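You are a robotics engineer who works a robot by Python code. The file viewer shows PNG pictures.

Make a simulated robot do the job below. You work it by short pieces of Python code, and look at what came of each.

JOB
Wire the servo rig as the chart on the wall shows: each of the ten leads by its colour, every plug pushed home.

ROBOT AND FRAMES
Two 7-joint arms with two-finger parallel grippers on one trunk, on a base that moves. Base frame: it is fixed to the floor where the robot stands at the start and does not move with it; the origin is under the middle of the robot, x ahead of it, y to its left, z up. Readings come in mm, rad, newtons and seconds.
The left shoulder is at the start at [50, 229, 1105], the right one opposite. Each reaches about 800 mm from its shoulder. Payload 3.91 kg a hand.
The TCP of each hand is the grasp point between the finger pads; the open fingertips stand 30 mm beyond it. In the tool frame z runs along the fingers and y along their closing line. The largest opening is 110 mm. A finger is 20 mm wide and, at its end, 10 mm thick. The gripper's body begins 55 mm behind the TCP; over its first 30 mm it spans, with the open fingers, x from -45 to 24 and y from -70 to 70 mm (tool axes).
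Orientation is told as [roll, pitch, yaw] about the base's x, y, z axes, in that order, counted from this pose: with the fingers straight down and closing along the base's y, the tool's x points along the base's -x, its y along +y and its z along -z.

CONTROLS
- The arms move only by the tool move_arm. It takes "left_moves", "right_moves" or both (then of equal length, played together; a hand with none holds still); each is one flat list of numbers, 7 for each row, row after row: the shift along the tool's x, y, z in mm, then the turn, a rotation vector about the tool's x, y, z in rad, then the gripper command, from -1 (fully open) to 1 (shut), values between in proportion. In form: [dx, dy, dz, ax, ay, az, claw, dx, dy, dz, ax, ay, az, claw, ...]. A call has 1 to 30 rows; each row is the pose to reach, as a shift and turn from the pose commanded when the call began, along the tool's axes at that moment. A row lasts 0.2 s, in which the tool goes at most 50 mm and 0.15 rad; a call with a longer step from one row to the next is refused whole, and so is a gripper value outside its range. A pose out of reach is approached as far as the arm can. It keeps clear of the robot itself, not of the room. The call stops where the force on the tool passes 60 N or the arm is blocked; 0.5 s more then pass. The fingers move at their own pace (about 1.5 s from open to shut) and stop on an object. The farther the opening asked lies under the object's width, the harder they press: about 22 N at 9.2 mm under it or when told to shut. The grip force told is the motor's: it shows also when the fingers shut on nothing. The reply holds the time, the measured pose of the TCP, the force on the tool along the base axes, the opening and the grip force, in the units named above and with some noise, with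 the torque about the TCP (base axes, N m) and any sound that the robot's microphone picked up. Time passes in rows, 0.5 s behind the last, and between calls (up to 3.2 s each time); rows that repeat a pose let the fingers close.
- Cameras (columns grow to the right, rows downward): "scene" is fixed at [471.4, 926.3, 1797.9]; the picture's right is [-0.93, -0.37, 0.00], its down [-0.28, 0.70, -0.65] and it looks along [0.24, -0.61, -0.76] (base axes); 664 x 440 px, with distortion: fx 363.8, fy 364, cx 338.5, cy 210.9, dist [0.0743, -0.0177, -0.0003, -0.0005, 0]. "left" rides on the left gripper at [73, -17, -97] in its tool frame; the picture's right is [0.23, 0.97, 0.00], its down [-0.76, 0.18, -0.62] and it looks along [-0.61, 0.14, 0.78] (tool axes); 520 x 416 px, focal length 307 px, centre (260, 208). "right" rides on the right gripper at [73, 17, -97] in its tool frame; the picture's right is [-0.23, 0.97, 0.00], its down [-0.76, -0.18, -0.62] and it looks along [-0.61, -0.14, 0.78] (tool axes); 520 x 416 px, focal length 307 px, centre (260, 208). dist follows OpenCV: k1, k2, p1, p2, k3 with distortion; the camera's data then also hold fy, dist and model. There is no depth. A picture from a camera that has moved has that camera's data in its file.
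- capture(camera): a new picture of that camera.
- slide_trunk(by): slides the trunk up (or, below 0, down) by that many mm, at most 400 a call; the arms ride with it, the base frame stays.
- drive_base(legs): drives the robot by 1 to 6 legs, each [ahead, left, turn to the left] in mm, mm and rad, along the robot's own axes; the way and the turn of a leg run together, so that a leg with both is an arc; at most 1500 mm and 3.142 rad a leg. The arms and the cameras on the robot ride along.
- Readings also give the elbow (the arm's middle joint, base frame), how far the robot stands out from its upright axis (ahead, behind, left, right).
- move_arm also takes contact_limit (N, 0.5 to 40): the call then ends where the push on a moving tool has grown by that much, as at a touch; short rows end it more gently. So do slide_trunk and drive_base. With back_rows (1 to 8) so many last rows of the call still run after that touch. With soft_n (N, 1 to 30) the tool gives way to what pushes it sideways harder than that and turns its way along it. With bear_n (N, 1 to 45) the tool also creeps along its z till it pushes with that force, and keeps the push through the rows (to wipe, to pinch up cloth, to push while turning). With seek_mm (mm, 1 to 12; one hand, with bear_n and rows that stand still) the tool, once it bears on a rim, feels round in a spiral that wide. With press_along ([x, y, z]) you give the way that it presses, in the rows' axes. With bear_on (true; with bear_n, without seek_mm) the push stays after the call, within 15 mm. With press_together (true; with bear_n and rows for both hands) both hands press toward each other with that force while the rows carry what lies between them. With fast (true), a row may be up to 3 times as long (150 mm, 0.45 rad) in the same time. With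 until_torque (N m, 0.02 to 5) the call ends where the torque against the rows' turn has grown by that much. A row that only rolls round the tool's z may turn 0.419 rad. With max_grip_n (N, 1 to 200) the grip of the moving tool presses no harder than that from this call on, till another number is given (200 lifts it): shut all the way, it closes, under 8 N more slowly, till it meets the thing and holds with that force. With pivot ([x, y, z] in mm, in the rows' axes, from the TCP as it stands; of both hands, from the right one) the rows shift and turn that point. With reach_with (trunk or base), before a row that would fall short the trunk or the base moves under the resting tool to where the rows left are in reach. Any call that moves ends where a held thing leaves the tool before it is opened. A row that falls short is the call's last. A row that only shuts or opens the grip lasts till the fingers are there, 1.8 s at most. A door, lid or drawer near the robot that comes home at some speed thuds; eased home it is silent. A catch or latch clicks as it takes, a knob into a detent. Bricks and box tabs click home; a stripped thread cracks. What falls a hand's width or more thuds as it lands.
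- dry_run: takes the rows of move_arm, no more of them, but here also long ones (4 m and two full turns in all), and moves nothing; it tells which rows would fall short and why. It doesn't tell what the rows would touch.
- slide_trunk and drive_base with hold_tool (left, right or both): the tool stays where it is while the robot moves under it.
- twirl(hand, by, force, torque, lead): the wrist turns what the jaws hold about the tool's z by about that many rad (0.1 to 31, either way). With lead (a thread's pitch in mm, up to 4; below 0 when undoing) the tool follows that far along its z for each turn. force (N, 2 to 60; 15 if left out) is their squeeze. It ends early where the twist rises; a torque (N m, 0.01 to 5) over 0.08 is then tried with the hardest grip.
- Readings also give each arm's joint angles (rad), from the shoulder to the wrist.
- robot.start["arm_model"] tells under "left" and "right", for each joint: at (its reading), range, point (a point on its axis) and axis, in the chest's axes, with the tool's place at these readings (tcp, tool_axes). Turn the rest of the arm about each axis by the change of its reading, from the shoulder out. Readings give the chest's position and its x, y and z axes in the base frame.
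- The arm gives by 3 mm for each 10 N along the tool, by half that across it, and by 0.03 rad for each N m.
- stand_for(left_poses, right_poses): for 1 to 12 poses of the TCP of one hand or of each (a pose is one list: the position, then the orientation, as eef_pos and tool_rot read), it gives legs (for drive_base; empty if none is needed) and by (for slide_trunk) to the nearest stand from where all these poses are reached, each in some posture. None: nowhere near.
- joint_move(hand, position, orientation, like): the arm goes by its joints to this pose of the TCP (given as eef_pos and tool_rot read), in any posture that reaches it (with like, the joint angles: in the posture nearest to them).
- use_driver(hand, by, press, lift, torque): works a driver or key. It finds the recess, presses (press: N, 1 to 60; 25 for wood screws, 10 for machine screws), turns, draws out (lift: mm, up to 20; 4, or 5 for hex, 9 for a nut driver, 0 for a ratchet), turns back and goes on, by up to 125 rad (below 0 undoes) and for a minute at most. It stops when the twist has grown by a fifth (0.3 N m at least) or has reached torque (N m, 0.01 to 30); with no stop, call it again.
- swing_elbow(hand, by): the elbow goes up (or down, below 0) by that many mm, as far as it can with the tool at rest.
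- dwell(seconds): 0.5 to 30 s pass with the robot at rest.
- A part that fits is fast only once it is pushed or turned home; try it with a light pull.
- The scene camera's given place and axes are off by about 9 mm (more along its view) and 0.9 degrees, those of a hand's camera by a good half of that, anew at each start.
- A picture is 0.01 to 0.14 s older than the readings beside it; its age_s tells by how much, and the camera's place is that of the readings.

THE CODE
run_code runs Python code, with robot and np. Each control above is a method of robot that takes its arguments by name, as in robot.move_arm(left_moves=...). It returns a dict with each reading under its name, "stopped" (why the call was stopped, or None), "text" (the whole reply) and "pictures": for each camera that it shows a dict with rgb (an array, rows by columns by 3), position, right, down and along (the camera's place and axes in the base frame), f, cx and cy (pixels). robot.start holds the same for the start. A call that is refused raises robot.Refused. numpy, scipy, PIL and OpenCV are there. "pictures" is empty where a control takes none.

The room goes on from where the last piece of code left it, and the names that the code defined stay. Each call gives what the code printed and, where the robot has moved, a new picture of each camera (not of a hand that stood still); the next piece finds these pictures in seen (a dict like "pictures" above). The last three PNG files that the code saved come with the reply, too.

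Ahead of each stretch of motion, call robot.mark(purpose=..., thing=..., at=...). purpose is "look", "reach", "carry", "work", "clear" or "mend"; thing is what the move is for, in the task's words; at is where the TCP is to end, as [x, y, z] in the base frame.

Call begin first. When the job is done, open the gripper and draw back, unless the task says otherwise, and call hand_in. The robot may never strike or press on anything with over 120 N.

Request:
begin()

```text
The code runs in /workdir/runs/start0.
time_s: 0.0
left_eef_pos: [344.7, 233.6, 1216.2]
left_tool_rot: [0.0, -0.001, 0.002]
left_ft_force: [-0.1, 0.5, 0.0]
left_moment: [0.02, 0.0, 0.01]
left_gripper_width: 110.0
left_grip_force: 0.1
left_joint angles: [-0.234, 2.428, 0.819, 1.752, 2.482, -1.742, 0.737]
left_elbow: [121.5, 419.9, 1341.9]
right_eef_pos: [285.5, -48.6, 1196.9]
right_tool_rot: [0.002, -0.001, -0.002]
right_ft_force: [-0.1, 0.2, -0.1]
right_moment: [0.0, 0.01, -0.02]
right_gripper_width: 109.9
right_grip_force: 0.1
right_joint angles: [2.044, 0.339, -1.093, 1.81, -0.925, 2.011, -1.407]
right_elbow: [311.5, -315.7, 1250.7]
trunk travel left (down, up): [-325.0, 178.0]
robot x, y, heading: [-2.8, -0.3, -0.001]
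stands out: [393.0, 295.0, 496.0, 379.0]
chest position: [-0.7, -0.6, 1104.4]
chest axes: [[1.0, 0.0, 0.0], [0.0, 1.0, 0.0], [0.0, 0.0, 1.0]]
at 0 s; pictures: scene, right, left
```

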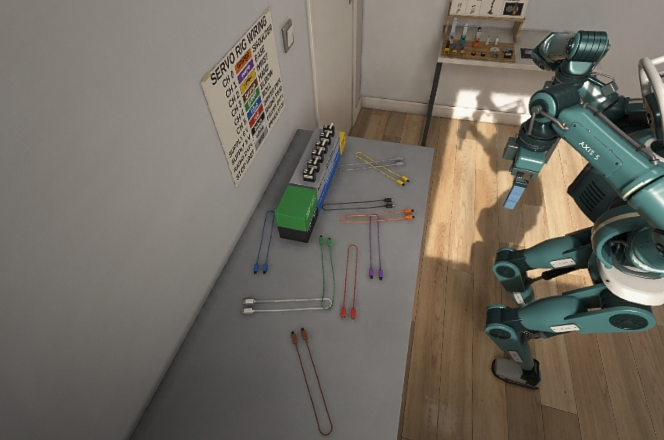

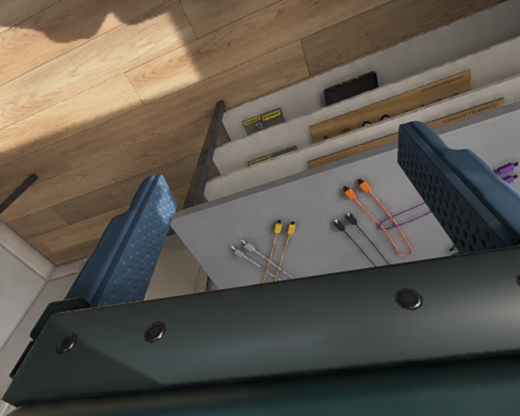

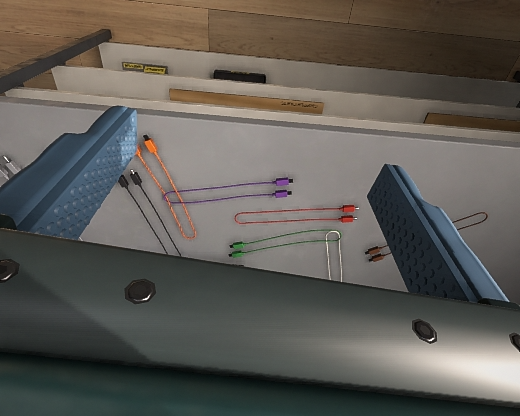

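```python
from PIL import Image
import cv2, json
print(robot.start.keys())
for k,v in robot.start['pictures'].items():
    print(k,{a:(b if a!='rgb' else b.shape) for a,b in v.items()})
print(robot.start['arm_model'])
def crop(p,box,s,name):
    im=Image.fromarray(p['rgb'] if isinstance(p,dict) else p).crop(box)
    im=im.resize((int(im.width*s),int(im.height*s)),Image.LANCZOS); im.save(name)
sc=robot.start['pictures']['scene']
crop(sc,(190,0,310,190),6,'a.png')
crop(sc,(230,110,440,340),5,'b.png')
```

```text
dict_keys(['stopped', 'text', 'time_s', 'left_eef_pos', 'left_tool_rot', 'left_ft_force', 'left_moment', 'left_gripper_width', 'left_grip_force', 'left_joint angles', 'left_elbow', 'right_eef_pos', 'right_tool_rot', 'right_ft_force', 'right_moment', 'right_gripper_width', 'right_grip_force', 'right_joint angles', 'right_elbow', 'trunk travel left (down, up)', 'robot x, y, heading', 'stands out', 'chest position', 'chest axes', 'pictures', 'arm_model'])
scene {'position': array([ 471.4,  926.3, 1797.9]), 'right': array([-0.9287, -0.3709,  0.    ]), 'down': array([-0.2808,  0.703 , -0.6535]), 'along': array([ 0.2424, -0.6068, -0.757 ]), 'f': 363.8, 'cx': 338.5, 'cy': 210.9, 'fy': 364.0, 'dist': array([ 0.0743, -0.0177, -0.0003, -0.0005,  0.    ]), 'model': 'radial', 'age_s': 0.047, 'rgb': (440, 664, 3)}
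right {'position': array([ 211.9,  -34. , 1294.7]), 'right': array([0.2288, 0.9735, 0.0031]), 'down': array([ 0.7612, -0.181 ,  0.6227]), 'along': array([ 0.6068, -0.1402, -0.7824]), 'f': 307.2, 'cx': 260.0, 'cy': 208.0, 'age_s': 0.029, 'rgb': (416, 520, 3)}
left {'position': array([ 273.9,  216.3, 1313.5]), 'right': array([-0.2294,  0.9733, -0.0025]), 'down': array([0.7602, 0.1808, 0.624 ]), 'along': array([ 0.6078,  0.1413, -0.7814]), 'f': 307.2, 'cx': 260.0, 'cy': 208.0, 'age_s': 0.052, 'rgb': (416, 520, 3)}
{'left': {'at': [-0.23318, 2.42775, 0.81908, 1.75179, 2.48168, -1.74114, 0.73688], 'range': [[-1.15192, 2.96706], [-0.40143, 2.56563], [-2.56563, 2.56563], [0.03491, 2.51327], [-2.86234, 2.86234], [-2.00713, 2.00713], [-3.00197, 3.00197]], 'point': [[50.0, 164.6, 0.0], [50.0, 229.0, 0.0], [66.2, 289.9, 68.4], [119.6, 420.9, 234.1], [196.0, 368.4, 266.0], [345.1, 233.5, 300.8], [345.1, 233.5, 245.8]], 'axis': [[0.0, -1.0, 0.0], [0.973, 0.0, -0.231], [-0.1746, -0.6548, -0.7354], [0.6075, 0.5161, -0.6038], [-0.7308, 0.661, -0.1702], [-0.6708, -0.7417, -0.0004], [-0.0009, 0.0002, 1.0]], 'slides': [False, False, False, False, False, False, False], 'tcp': [345.3, 233.5, 110.8], 'tool_axes': [[-1.0, -0.0016, -0.0009], [-0.0016, 1.0, -0.0002], [0.0009, -0.0002, -1.0]]}, 'right': {'at': [2.04308, 0.33859, -1.09275, 1.80921, -0.92433, 2.00992, -1.40691], 'range': [[-1.15192, 2.96706], [-0.40143, 2.56563], [-2.56563, 2.56563], [0.03491, 2.51327], [-2.86234, 2.86234], [-2.00713, 2.00713], [-3.00197, 3.00197]], 'point': [[50.0, -164.6, 0.0], [50.0, -229.0, 0.0], [128.1, -259.9, 39.9], [311.5, -315.2, 143.9], [314.0, -232.1, 195.8], [284.1, -50.0, 282.9], [284.1, -49.9, 227.9]], 'axis': [[0.0, -1.0, 0.0], [0.4549, 0.0, -0.8905], [0.84, -0.3322, 0.4291], [-0.54, -0.4339, 0.7212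], [-0.1465, 0.8922, 0.4271], [-0.9869, -0.1616, -0.0009], [0.0006, 0.0022, -1.0]], 'slides': [False, False, False, False, False, False, False], 'tcp': [284.2, -49.6, 92.9], 'tool_axes': [[-1.0, 0.0016, -0.0006], [0.0016, 1.0, 0.0022], [0.0006, 0.0022, -1.0]]}}
at 0 s; pictures: a.png, b.png
```

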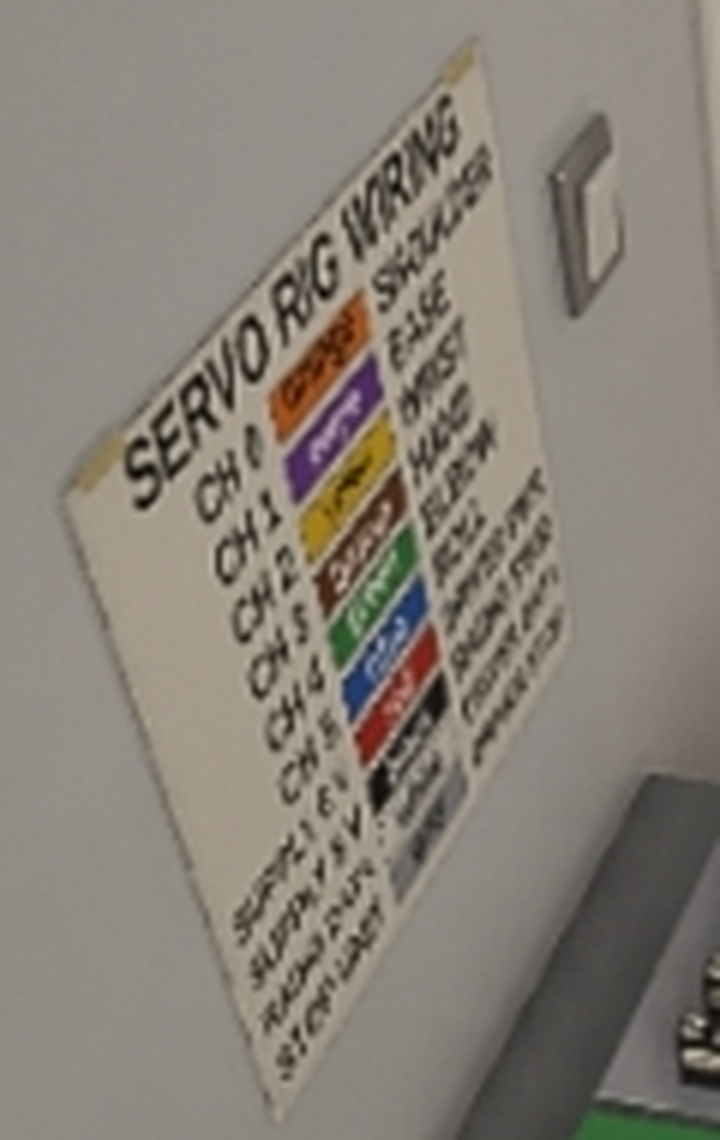

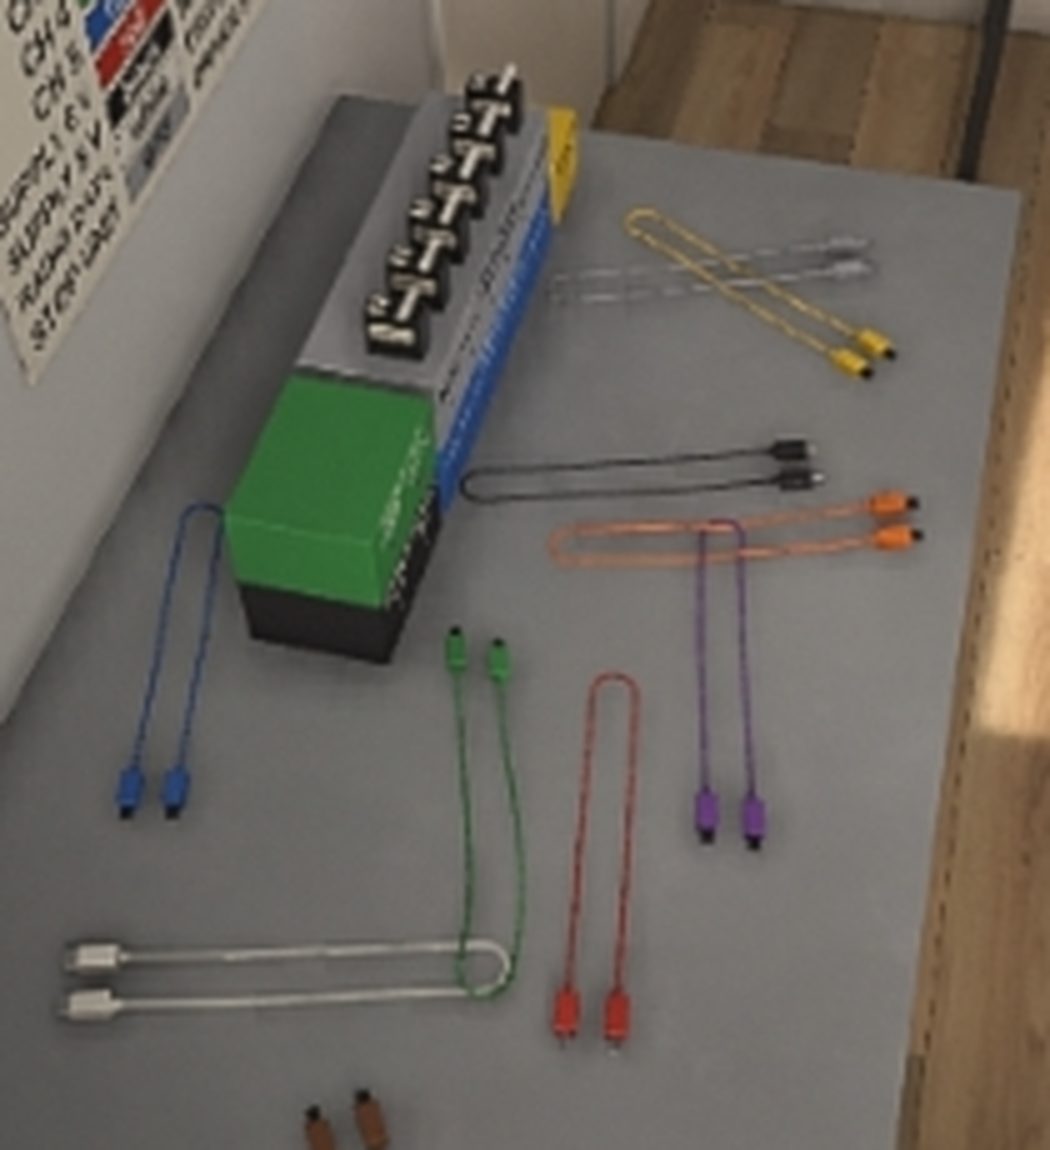

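```python
from scipy.spatial.transform import Rotation as Rot
def ray(p,u,v):
    if 'dist' in p:
        K=np.array([[p['f'],0,p['cx']],[0,p.get('fy',p['f']),p['cy']],[0,0,1]])
        x,y=cv2.undistortPoints(np.array([[[u,v]]],float),K,np.array(p['dist'],float))[0,0]
    else:
        x,y=(u-p['cx'])/p['f'],(v-p['cy'])/p['f']
    d=x*np.array(p['right'])+y*np.array(p['down'])+np.array(p['along'])
    return np.array(p['position'],float),d/np.linalg.norm(d)
def proj(p,P):
    P=np.atleast_2d(np.array(P,float))-p['position']
    M=np.array([p['right'],p['down'],p['along']]); q=P@np.linalg.inv(M)
    x=q[:,0]/q[:,2]; y=q[:,1]/q[:,2]
    if 'dist' in p:
        k1,k2,p1,p2,k3=p['dist']; r2=x*x+y*y; s=1+k1*r2+k2*r2*r2+k3*r2**3
        x,y=x*s+2*p1*x*y+p2*(r2+2*x*x), y*s+p1*(r2+2*y*y)+2*p2*x*y
    return np.stack([x*p['f']+p['cx'],y*p.get('fy',p['f'])+p['cy']],1)
def onplane(p,u,v,val,ax=2):
    o,d=ray(p,u,v); return o+d*(val-o[ax])/d[ax]
def tri(obs):
    A=np.zeros((3,3));b=np.zeros(3);R=[ray(*o) for o in obs]
    for o,d in R:
        M=np.eye(3)-np.outer(d,d);A+=M;b+=M@o
    P=np.linalg.solve(A,b)
    return P,[round(float(np.linalg.norm(np.cross(P-o,d))),1) for o,d in R]
np.set_printoptions(precision=1,suppress=True,linewidth=160)
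P0=robot.start['pictures']; sc=P0['scene']; L0=P0['left']; R0=P0['right']
print('red',tri([(sc,343.3,313),(L0,349,219)]),tri([(sc,353.4,313.5),(L0,349,208)]))
print('purple',tri([(sc,371.3,273),(L0,283,194)]),tri([(sc,380.6,274.5),(L0,284,181)]))
print('green',tri([(sc,321.3,240),(L0,236,255)]),tri([(sc,329.8,242),(L0,237,246)]))
print('yellow',tri([(sc,405,179),(R0,277,228)]),tri([(sc,400,182.5),(R0,291,229)]))
print('orange',tri([(sc,408.5,210.5),(R0,350,193)]),tri([(sc,409,217.5),(R0,365,187)]))
crop(L0,(100,110,420,300),4,'a.png'); crop(R0,(200,130,520,310),4,'b.png')
```

```text
red (array([632.9, 493.3, 826.4]), [5.2, 5.2]) (array([606.7, 482.8, 824.1]), [5.7, 5.7])
purple (array([600. , 341.6, 829.7]), [5.7, 5.7]) (array([572. , 335.4, 828. ]), [5.4, 5.4])
green (array([790.7, 284.2, 830.3]), [5.0, 5.0]) (array([761.8, 281.1, 830. ]), [5.0, 5.0])
yellow (array([610.7, -88.9, 841.6]), [8.5, 8.5]) (array([622.4, -63.5, 840.4]), [7.1, 7.1])
orange (array([560.3,  56.1, 837.5]), [9.1, 9.1]) (array([552.3,  83.9, 836. ]), [10.9, 10.9])
at 0 s; pictures: a.png, b.png
```

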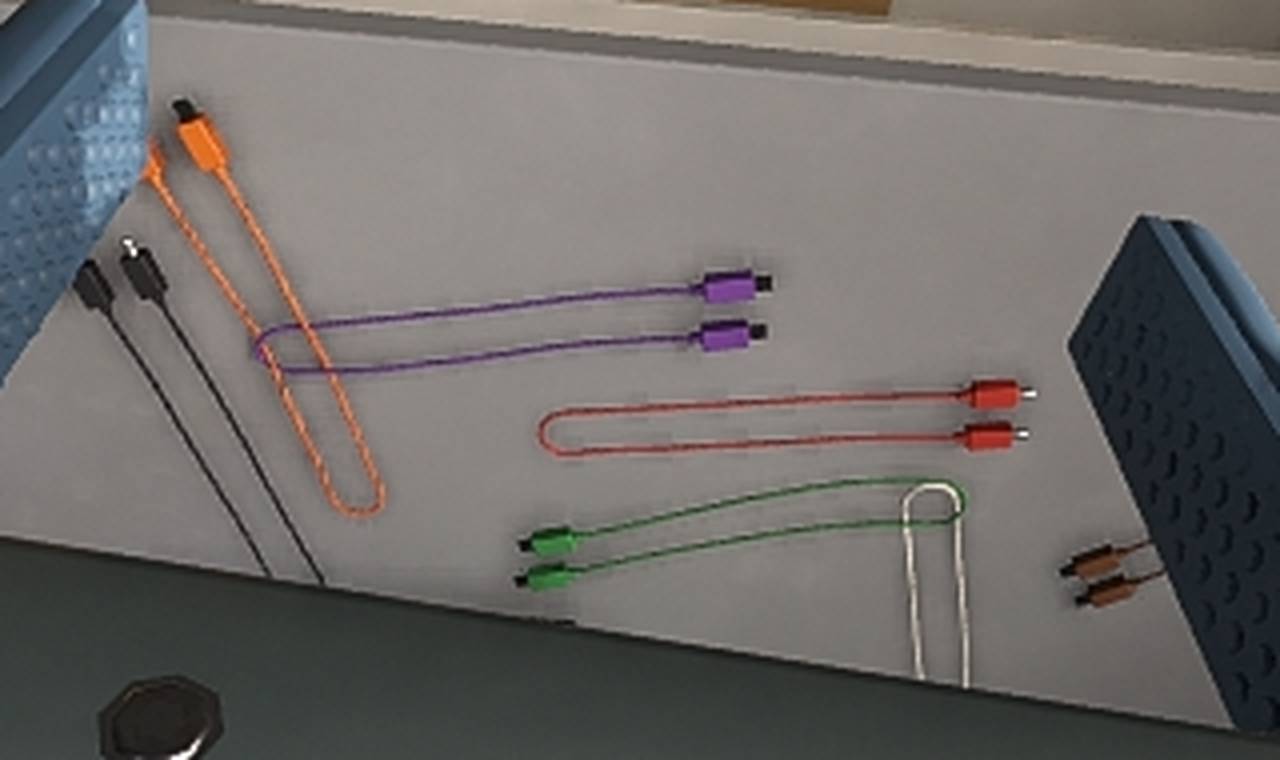

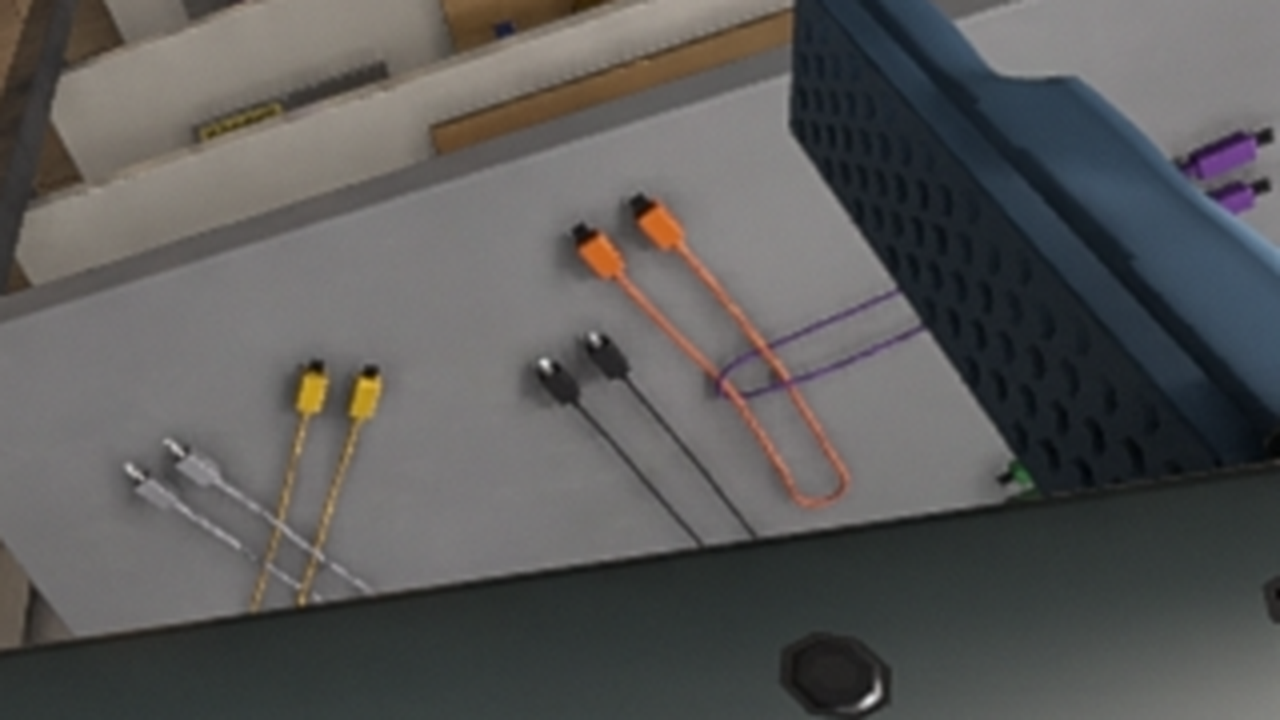

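```python
def avg(cam,n=6):
    ps=[robot.capture(camera=cam)['pictures'][cam] for _ in range(n)]
    p=dict(ps[-1]); p['rgb']=np.mean([q['rgb'] for q in ps],0).round().astype(np.uint8); return p
def warp(p,O,U,V,w,h):
    j,i=np.meshgrid(np.arange(w),np.arange(h))
    P=np.array(O,float)+j.reshape(-1,1)*np.array(U,float)+i.reshape(-1,1)*np.array(V,float)
    uv=proj(p,P).reshape(h,w,2).astype(np.float32)
    return cv2.remap(p['rgb'],uv[...,0],uv[...,1],cv2.INTER_CUBIC)
def topmap(p,z,x0,x1,y0,y1,s,name,grid=50):
    # picture: up=+x, left=+y
    w=int((y1-y0)*s);h=int((x1-x0)*s)
    im=warp(p,[x1,y1,z],[0,-1/s,0],[-1/s,0,0],w,h).copy()
    for x in np.arange(np.ceil(x0/grid)*grid,x1,grid):
        r=int((x1-x)*s); cv2.line(im,(0,r),(12,r),(0,255,255),1); cv2.putText(im,str(int(x)),(14,r+4),0,0.4,(0,255,255),1)
        for y in np.arange(np.ceil(y0/grid)*grid,y1,grid):
            cv2.circle(im,(int((y1-y)*s),r),1,(0,255,255),-1)
    for y in np.arange(np.ceil(y0/grid)*grid,y1,grid):
        c=int((y1-y)*s); cv2.line(im,(c,0),(c,12),(0,255,255),1); cv2.putText(im,str(int(y)),(c-12,24),0,0.4,(0,255,255),1)
    Image.fromarray(im).save(name); return im
t0=robot.capture(camera='scene')['time_s'] if 'time_s' in robot.capture(camera='scene') else None
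sc=avg('scene',10)
print(robot.capture(camera='scene').keys())
topmap(sc,830,380,1120,-300,900,1.2,'a.png')
for n,uv in dict(wallbot1=(299,129.5),wallbot2=(130,437),tc=(434,148),te=(401,437),rigFL=(308,242),rigBL=(279,237)).items(): print(n,onplane(sc,*uv,824))
```

```text
dict_keys(['stopped', 'text', 'taken', 'pictures'])
wallbot1 [1116.7 -225.4  824. ]
wallbot2 [968.7 940.4 824. ]
tc [ 544.5 -318.3  824. ]
te [401.  720.7 824. ]
rigFL [826.3 308.3 824. ]
rigBL [924.4 325.3 824. ]
at 0 s; pictures: a.png
```

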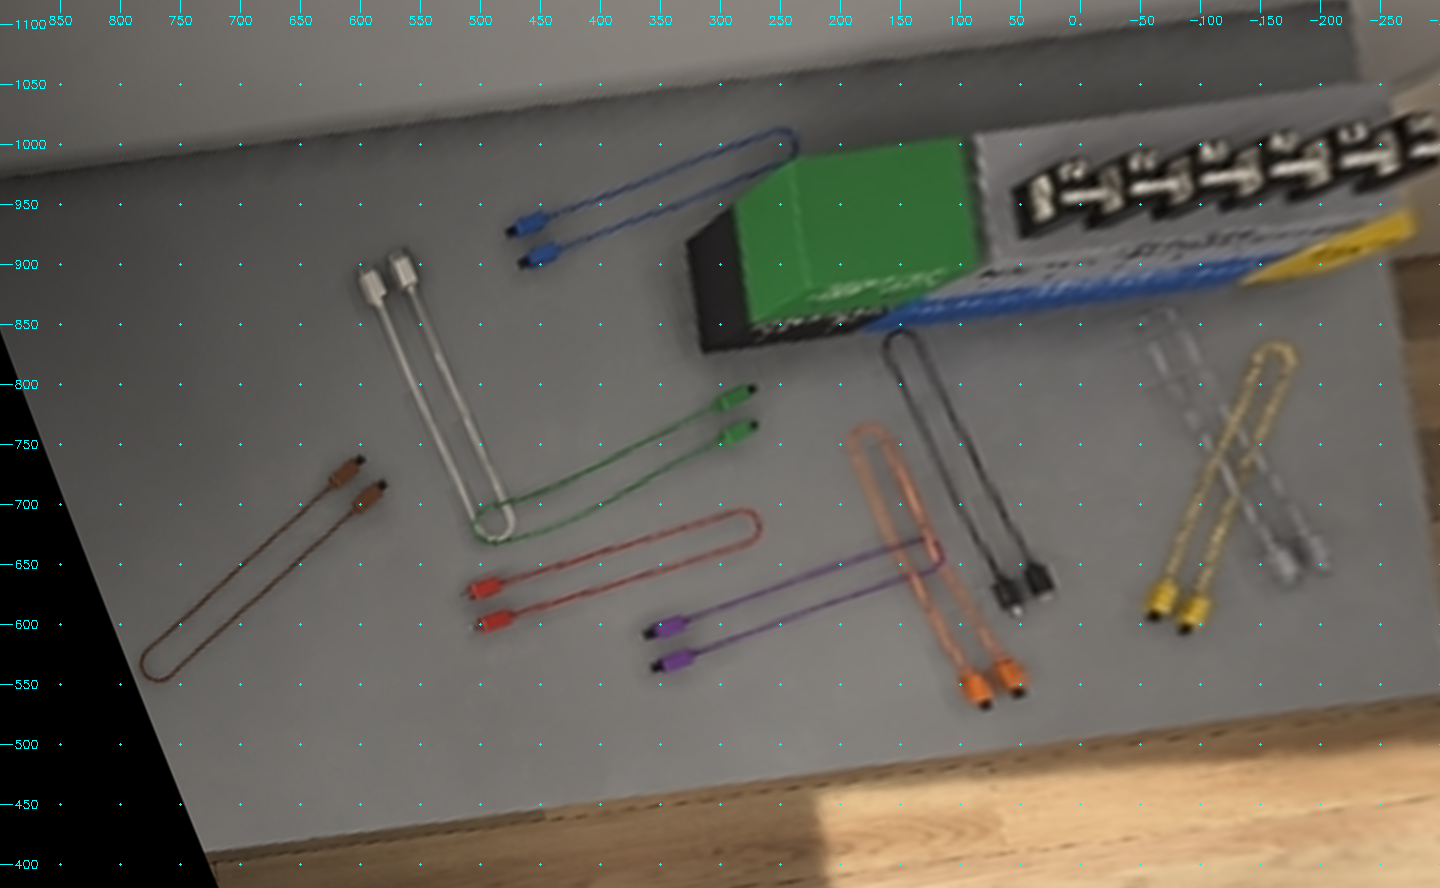

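```python
th=np.radians(7.4); N=np.array([np.cos(th),np.sin(th),0]); T=np.array([-np.sin(th),np.cos(th),0]); Z=np.array([0,0,1.])
sc=avg('scene',20)
W=np.array([1116.7,-225.4,824]); print(W@N, np.array([968.7,940.4,824])@N)
dw=1080
s=2.2
O=N*dw+T*350+Z*1500
im=warp(sc,O,-T/s,-Z/s,int(600*s),int(550*s)); Image.fromarray(im).save('a.png')
df=np.array([826.3,308.3,0])@N; print(df, np.array([826.3,308.3,0])@T)
s=2.4
O=N*df+T*230+Z*1000
im=warp(sc,O,-T/s,-Z/s,int(600*s),int(200*s)); Image.fromarray(im).save('b.png')
```

```text
1078.3686595646143 1081.7512340220399
859.1255639020101 199.30841791066663
at 0 s; pictures: a.png, b.png
```

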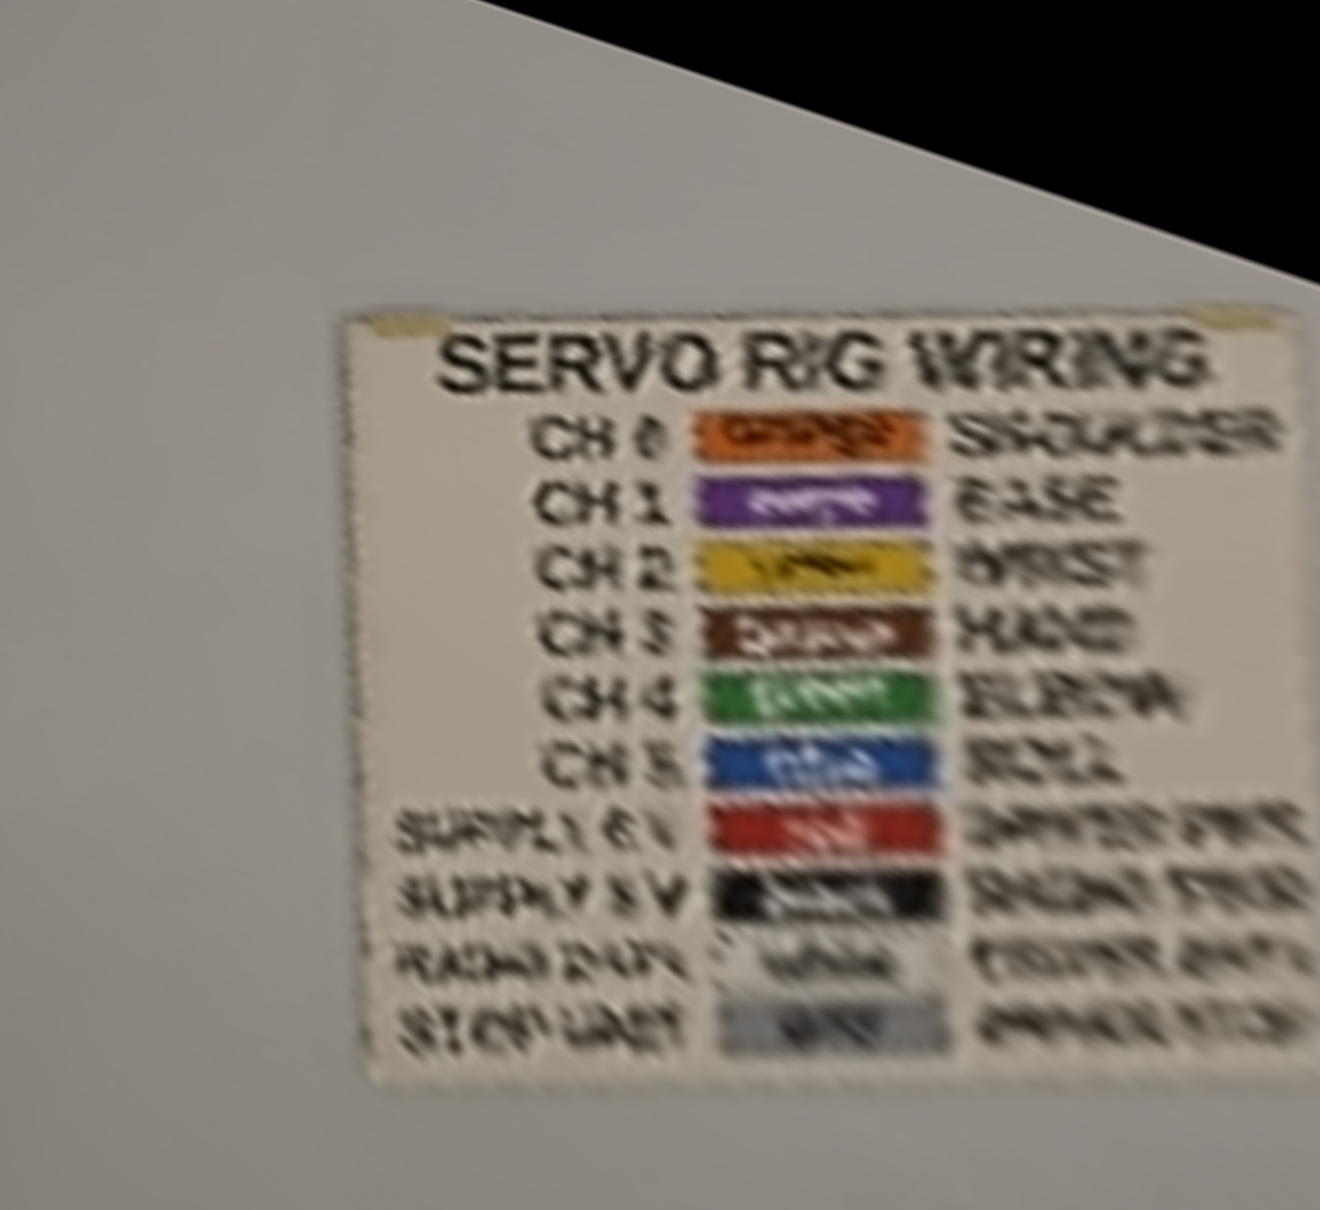

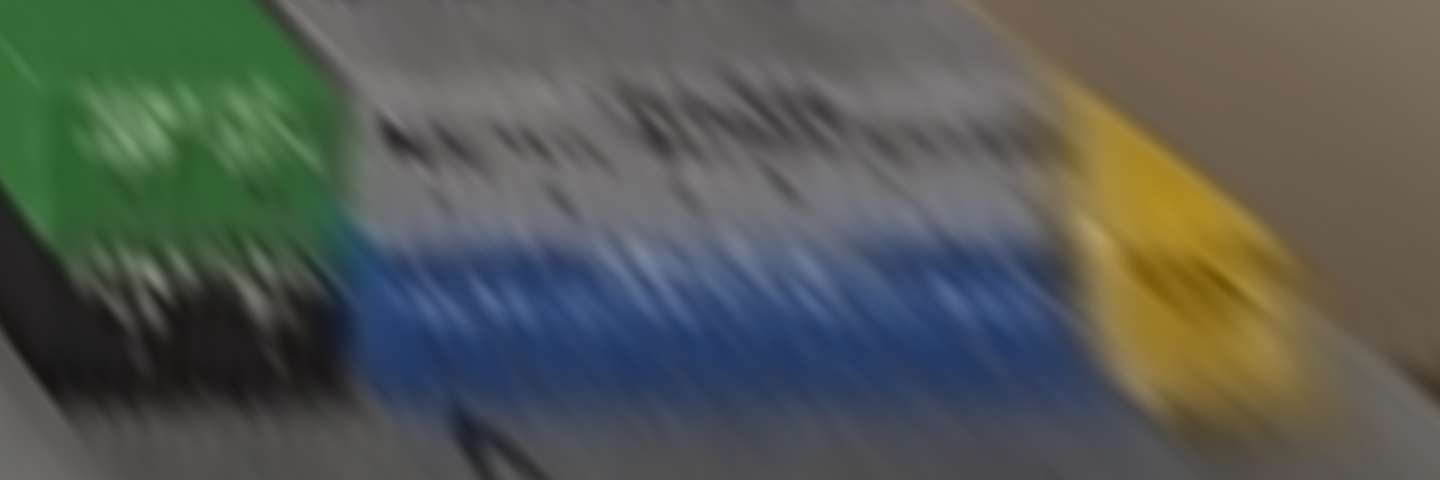

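```python
crop(sc,(470,10,664,400),3.2,'a.png')
L0=avg('left',6); crop(L0,(0,0,520,416),2.4,'b.png')
print('foot',onplane(sc,493,366,20), 'knee',[onplane(sc,487,310,z) for z in (400,500,600)])
for n,P in dict(tcp=[344.7,233.6,1216.2],tip=[344.7,233.6,1186.2],cam=L0['position']).items(): print(n,proj(sc,P))
print(robot.start['text'])
print([m for m in dir(robot) if not m.startswith('_')])
```

```text
foot [ 21.8 118.   20. ] knee [array([162.2,  75.4, 400. ]), array([184.3, 136.3, 500. ]), array([206.5, 197.1, 600. ])]
tcp [[505.  179.2]]
tip [[500.5 188.5]]
cam [[560.8 147.5]]
time_s: 0.0
left_eef_pos: [344.7, 233.6, 1216.2]
left_tool_rot: [0.0, -0.001, 0.002]
left_ft_force: [-0.1, 0.5, 0.0]
left_moment: [0.02, 0.0, 0.01]
left_gripper_width: 110.0
left_grip_force: 0.1
left_joint angles: [-0.234, 2.428, 0.819, 1.752, 2.482, -1.742, 0.737]
left_elbow: [121.5, 419.9, 1341.9]
right_eef_pos: [285.5, -48.6, 1196.9]
right_tool_rot: [0.002, -0.001, -0.002]
right_ft_force: [-0.1, 0.2, -0.1]
right_moment: [0.0, 0.01, -0.02]
right_gripper_width: 109.9
right_grip_force: 0.1
right_joint angles: [2.044, 0.339, -1.093, 1.81, -0.925, 2.011, -1.407]
right_elbow: [311.5, -315.7, 1250.7]
trunk travel left (down, up): [-325.0, 178.0]
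robot x, y, heading: [-2.8, -0.3, -0.001]
stands out: [393.0, 295.0, 496.0, 379.0]
chest position: [-0.7, -0.6, 1104.4]
chest axes: [[1.0, 0.0, 0.0], [0.0, 1.0, 0.0], [0.0, 0.0, 1.0]]
['Refused', 'start']
at 0 s; pictures: a.png, b.png
```

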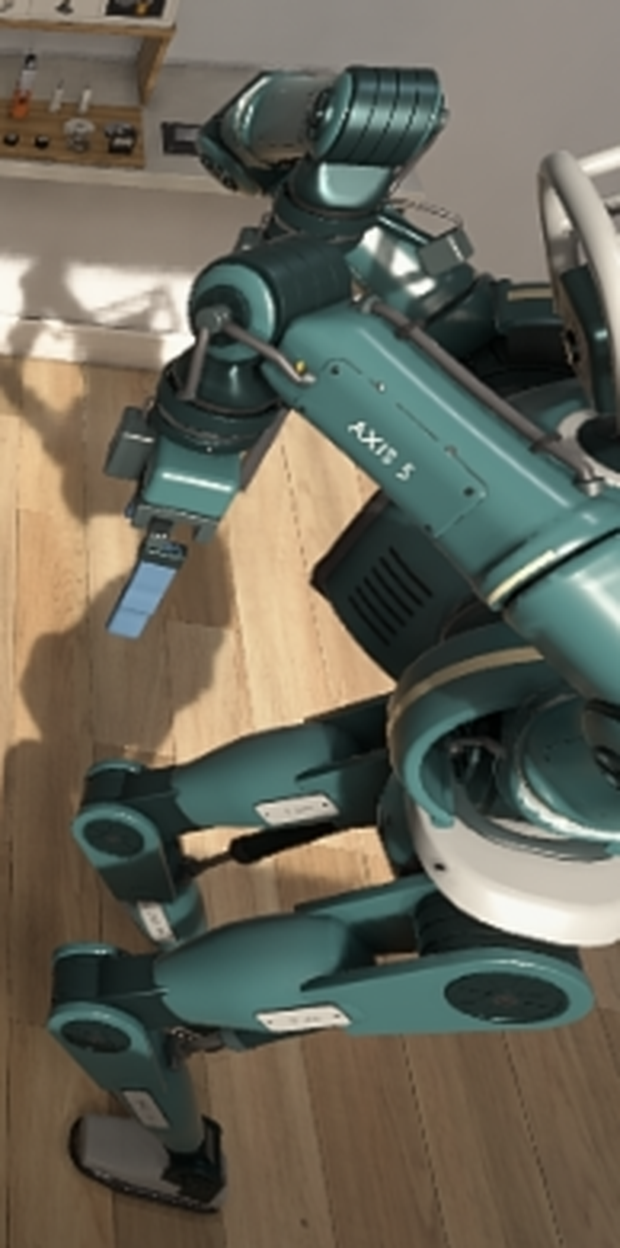

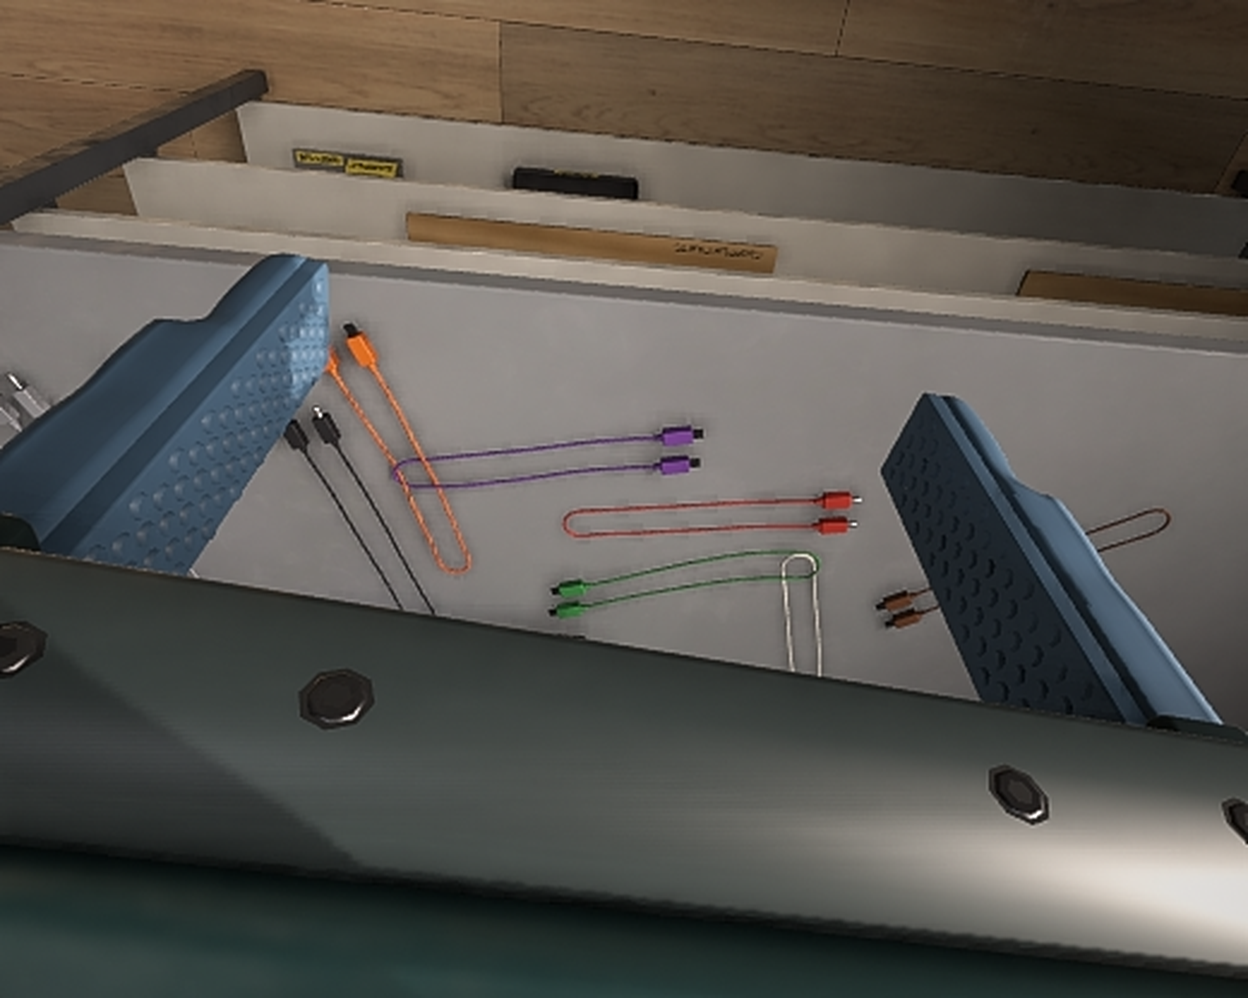

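```python
np.set_printoptions(precision=3,suppress=True,linewidth=160)
for i in range(4):
    p=robot.capture(camera='left')['pictures']['left']; print(p['position'],p['along'],p['right'],p['age_s'])
R_DOWN=np.diag([-1.,1,-1])
def rpy2R(r): return Rot.from_euler('xyz',r).as_matrix()@R_DOWN
def R2rpy(R): return Rot.from_matrix(R@R_DOWN.T).as_euler('xyz')
def toolR(yaw,tilt):  # yaw: direction of plug nose; tilt: fingers lean toward nose
    return Rot.from_euler('z',yaw).as_matrix()@Rot.from_euler('y',-tilt).as_matrix()@R_DOWN
print(toolR(0,np.radians(30)))
AM=robot.start['arm_model']
def fk(h,q,full=False):
    m=AM[h]; R=np.eye(3); t=np.zeros(3); pts=[];axs=[]
    for i in range(7):
        a=np.array(m['axis'][i]);a=a/np.linalg.norm(a);p=np.array(m['point'][i])
        pts.append(R@p+t);axs.append(R@a)
        Ri=Rot.from_rotvec(a*(q[i]-m['at'][i])).as_matrix()
        t=t+R@(p-Ri@p);R=R@Ri
    P=R@np.array(m['tcp'])+t; Rt=R@np.array(m['tool_axes']).T
    return (P,Rt,np.array(pts),np.array(axs)) if full else (P,Rt)
for h in AM:
    P,Rt,pts,axs=fk(h,np.zeros(7),True); print(h,P,'\n',Rt,'\n',np.c_[pts,axs])
```

```text
[ 273.9  216.3 1313.5] [ 0.608  0.141 -0.781] [-0.229  0.973 -0.003] 0.052
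[ 273.9  216.3 1313.5] [ 0.608  0.141 -0.781] [-0.229  0.973 -0.003] 0.052
[ 273.9  216.3 1313.5] [ 0.608  0.141 -0.781] [-0.229  0.973 -0.003] 0.052
[ 273.9  216.3 1313.5] [ 0.608  0.141 -0.781] [-0.229  0.973 -0.003] 0.052
[[-0.866  0.     0.5  ]
 [ 0.     1.     0.   ]
 [-0.5    0.    -0.866]]
left [  50.185  228.842 -799.983] 
 [[-1.  0.  0.]
 [ 0.  1. -0.]
 [-0. -0. -1.]] 
 [[  50.     164.6      0.       0.      -1.       0.   ]
 [  50.     229.       0.       1.       0.       0.   ]
 [  49.97   228.992  -93.004   -0.       0.       1.   ]
 [  70.017  228.977 -309.954    0.      -1.       0.   ]
 [  50.003  228.913 -405.924   -0.       0.       1.   ]
 [  50.102  228.858 -609.982    0.      -1.       0.   ]
 [  50.072  228.828 -664.982   -0.       0.       1.   ]]
right [  50.177 -229.04  -800.039] 
 [[-1. -0.  0.]
 [-0.  1.  0.]
 [-0.  0. -1.]] 
 [[  50.    -164.6      0.       0.      -1.       0.   ]
 [  50.    -229.       0.      -1.       0.       0.   ]
 [  50.003 -229.015  -92.986   -0.      -0.      -1.   ]
 [  70.04  -228.982 -310.03     0.      -1.       0.   ]
 [  50.051 -229.008 -405.978    0.      -0.      -1.   ]
 [  50.119 -229.014 -610.038    0.      -1.       0.   ]
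 [  50.141 -229.048 -665.038    0.       0.      -1.   ]]
at 0 s; pictures: none, as the robot has not moved
```

```python
def Rx(a): c,s=np.cos(a),np.sin(a); return np.array([[1,0,0],[0,c,-s],[0,s,c]])
def Ry(a): c,s=np.cos(a),np.sin(a); return np.array([[c,0,s],[0,1,0],[-s,0,c]])
def Rz(a): c,s=np.cos(a),np.sin(a); return np.array([[c,-s,0],[s,c,0],[0,0,1]])
LIM=np.array(AM['left']['range'])
def ik_all(h,P,R,nsw=72):
    # P,R in chest frame. returns list of (q,elbow)
    sg=1 if h=='left' else -1
    S=np.array([50,229.*sg,0]); Wp=P-R[:,2]*190; d=Wp-S; D=np.linalg.norm(d)
    l1=np.hypot(310,20); l2=np.hypot(300,20)
    c=(D*D-l1*l1-l2*l2)/(2*l1*l2)
    if abs(c)>1: return []
    q4=np.arccos(c)+np.arctan2(20,310)+np.arctan2(20,300)
    e0=np.array([20,0,-310.]); w0=e0+Ry(-q4)@np.array([-20,0,-300.])
    u=d/D; R0=Rot.align_vectors([u],[w0/np.linalg.norm(w0)])[0].as_matrix()
    out=[]
    for a in np.linspace(0,2*np.pi,nsw,endpoint=False):
        Rs=Rot.from_rotvec(u*a).as_matrix()@R0
        e=Rot.from_matrix(Rs).as_euler('YXZ')
        for (a1,a2,a3) in (e,(e[0]+np.pi,np.pi-e[1],e[2]+np.pi)):
            wr=lambda x:(x+np.pi)%(2*np.pi)-np.pi
            q1,q2,q3=wr(-a1),wr(sg*a2),wr(sg*a3)
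            Rw=(Rs@Ry(-q4)).T@R@R_DOWN.T
            f=Rot.from_matrix(Rw).as_euler('ZYZ')
            for (b1,b2,b3) in (f,(f[0]+np.pi,-f[1],f[2]+np.pi)):
                q=np.array([q1,q2,q3,q4,wr(sg*b1),wr(-b2),wr(sg*b3)])
                if np.all(q>LIM[:,0]) and np.all(q<LIM[:,1]): out.append((q,S+Rs@e0))
    return out
import warnings; warnings.filterwarnings('ignore')
for h in AM:
    P,Rt=fk(h,AM[h]['at']); s=ik_all(h,P,Rt,360); b=min(s,key=lambda x:np.linalg.norm(x[0]-AM[h]['at'])); print(b[0],AM[h]['at'])
def margin(q): return np.min(np.minimum(q-LIM[:,0],LIM[:,1]-q))
RT=Rz(th)
def b2t(P): return RT.T@np.array(P,float)
def t2b(P): return RT@np.array(P,float)
plugs=dict(brown=(725,612,-45),white=(890,580,22),blue=(920,455,110),green=(775,285,-68),red=(618,490,105),purple=(585,340,108),orange=(552,72,-152),black=(632,48,-155),yellow=(615,-80,160),grey=(655,-182,-150))
def scan(bn,bt,cz,tilt=30):
    C=np.array([bn,bt,cz]); tl=np.radians(tilt)
    tg={k:(b2t([v[0],v[1],856]),np.radians(v[2])-th) for k,v in plugs.items()}
    for t in (180,60,-80,-200,-270): tg['s%d'%t]=(np.array([820,t,880.]),0)
    for k,(P,yaw) in tg.items():
        line='%-7s %s yaw %4d'%(k,P.round(),np.degrees(yaw))
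        for h in ('left','right'):
            s=ik_all(h,P-C,toolR(yaw,tl),48)
            for br in (-1,1):
                ss=[x for x in s if np.sign(x[0][5])==br]
                if ss:
                    b=max(ss,key=lambda x:margin(x[0])); line+=' | %s%+d %.2f q5 %.1f q7 %.1f'%(h[0],br,margin(b[0]),b[0][4],b[0][6])
                else: line+=' | %s%+d   --                '%(h[0],br)
        print(line)
scan(230,80,1104); print(); scan(240,80,1230)
```

```text
[-0.24   2.423  0.829  1.752  2.477 -1.745  0.742] [-0.23318, 2.42775, 0.81908, 1.75179, 2.48168, -1.74114, 0.73688]
[ 2.056  0.345 -1.108  1.809 -0.918  1.999 -1.416] [2.04308, 0.33859, -1.09275, 1.80921, -0.92433, 2.00992, -1.40691]
brown   [798. 514. 856.] yaw  -52 | l-1 0.84 q5 1.9 q7 -1.0 | l+1 0.91 q5 -1.1 q7 2.1 | r-1   --                 | r+1   --                
white   [957. 461. 856.] yaw   14 | l-1 0.39 q5 0.1 q7 0.1 | l+1 0.18 q5 -1.6 q7 -2.8 | r-1   --                 | r+1   --                
blue    [971. 333. 856.] yaw  102 | l-1   --                 | l+1   --                 | r-1   --                 | r+1   --                
green   [805. 183. 856.] yaw  -75 | l-1 0.97 q5 1.8 q7 -0.7 | l+1 0.61 q5 -1.1 q7 2.4 | r-1   --                 | r+1   --                
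red     [676. 406. 856.] yaw   97 | l-1 0.33 q5 1.4 q7 2.7 | l+1 0.41 q5 -1.7 q7 -0.5 | r-1   --                 | r+1   --                
purple  [624. 262. 856.] yaw  100 | l-1 0.00 q5 2.0 q7 3.0 | l+1 0.41 q5 -1.5 q7 -0.0 | r-1 0.39 q5 1.5 q7 -0.4 | r+1 0.32 q5 -1.1 q7 2.7
orange  [557.   0. 856.] yaw -159 | l-1 0.52 q5 1.9 q7 -1.4 | l+1 0.52 q5 -1.2 q7 1.7 | r-1 0.51 q5 2.0 q7 -2.2 | r+1 0.51 q5 -1.1 q7 0.9
black   [633. -34. 856.] yaw -162 | l-1 0.30 q5 1.9 q7 -1.7 | l+1 0.30 q5 -1.2 q7 1.4 | r-1 0.44 q5 2.2 q7 -2.5 | r+1 0.44 q5 -1.0 q7 0.7
yellow  [ 600. -159.  856.] yaw  152 | l-1   --                 | l+1   --                 | r-1 0.53 q5 2.0 q7 -2.0 | r+1 0.53 q5 -1.1 q7 1.2
grey    [ 626. -265.  856.] yaw -157 | l-1   --                 | l+1   --                 | r-1 0.13 q5 1.7 q7 -2.9 | r+1 0.31 q5 -1.3 q7 0.2
s180    [820. 180. 880.] yaw    0 | l-1 0.82 q5 1.1 q7 1.2 | l+1 0.79 q5 -2.1 q7 -1.9 | r-1 0.25 q5 1.0 q7 1.2 | r+1 0.25 q5 -2.1 q7 -1.9
s60     [820.  60. 880.] yaw    0 | l-1 0.52 q5 1.0 q7 1.3 | l+1 0.52 q5 -2.2 q7 -1.9 | r-1 0.64 q5 0.9 q7 1.2 | r+1 0.64 q5 -2.2 q7 -1.9
s-80    [820. -80. 880.] yaw    0 | l-1   --                 | l+1   --                 | r-1 0.84 q5 1.0 q7 1.1 | r+1 0.77 q5 -2.1 q7 -2.0
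s-200   [ 820. -200.  880.] yaw    0 | l-1   --                 | l+1   --                 | r-1 0.90 q5 1.1 q7 0.8 | r+1 0.73 q5 -1.9 q7 -2.3
s-270   [ 820. -270.  880.] yaw    0 | l-1   --                 | l+1   --                 | r-1 0.97 q5 1.2 q7 0.6 | r+1 0.55 q5 -1.8 q7 -2.5

brown   [798. 514. 856.] yaw  -52 | l-1 0.84 q5 1.6 q7 -1.2 | l+1 0.84 q5 -1.6 q7 1.9 | r-1   --                 | r+1   --                
white   [957. 461. 856.] yaw   14 | l-1   --                 | l+1   --                 | r-1   --                 | r+1   --                
blue    [971. 333. 856.] yaw  102 | l-1   --                 | l+1   --                 | r-1   --                 | r+1   --                
green   [805. 183. 856.] yaw  -75 | l-1 0.90 q5 1.7 q7 -0.8 | l+1 0.75 q5 -2.0 q7 2.3 | r-1   --                 | r+1   --                
red     [676. 406. 856.] yaw   97 | l-1 0.34 q5 1.0 q7 2.7 | l+1 0.47 q5 -2.0 q7 -0.4 | r-1   --                 | r+1   --                
purple  [624. 262. 856.] yaw  100 | l-1 0.02 q5 -0.9 q7 1.7 | l+1 0.45 q5 -1.8 q7 0.0 | r-1 0.36 q5 1.3 q7 -0.5 | r+1 0.36 q5 -1.8 q7 2.6
orange  [557.   0. 856.] yaw -159 | l-1 0.49 q5 1.6 q7 -1.5 | l+1 0.49 q5 -1.5 q7 1.6 | r-1 0.55 q5 1.8 q7 -2.2 | r+1 0.55 q5 -1.3 q7 0.9
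black   [633. -34. 856.] yaw -162 | l-1 0.23 q5 1.7 q7 -1.9 | l+1 0.23 q5 -1.4 q7 1.3 | r-1 0.52 q5 1.9 q7 -2.5 | r+1 0.54 q5 -1.3 q7 0.7
yellow  [ 600. -159.  856.] yaw  152 | l-1   --                 | l+1   --                 | r-1 0.70 q5 1.8 q7 -2.1 | r+1 0.70 q5 -1.3 q7 1.1
grey    [ 626. -265.  856.] yaw -157 | l-1   --                 | l+1   --                 | r-1 0.09 q5 1.5 q7 -2.9 | r+1 0.51 q5 -1.5 q7 0.2
s180    [820. 180. 880.] yaw    0 | l-1 0.83 q5 0.7 q7 1.2 | l+1 0.61 q5 -2.2 q7 -1.8 | r-1 0.19 q5 0.7 q7 1.2 | r+1 0.19 q5 -2.4 q7 -1.9
s60     [820.  60. 880.] yaw    0 | l-1 0.48 q5 0.7 q7 1.2 | l+1 0.48 q5 -2.4 q7 -1.8 | r-1 0.60 q5 0.7 q7 1.2 | r+1 0.58 q5 -2.3 q7 -1.8
s-80    [820. -80. 880.] yaw    0 | l-1   --                 | l+1   --                 | r-1 0.94 q5 0.8 q7 1.1 | r+1 0.58 q5 -2.3 q7 -1.9
s-200   [ 820. -200.  880.] yaw    0 | l-1   --                 | l+1   --                 | r-1 1.02 q5 0.9 q7 0.8 | r+1 0.67 q5 -2.2 q7 -2.2
s-270   [ 820. -270.  880.] yaw    0 | l-1   --                 | l+1   --                 | r-1 1.09 q5 1.0 q7 0.7 | r+1 0.66 q5 -2.0 q7 -2.3
at 0 s; pictures: none, as the robot has not moved
```

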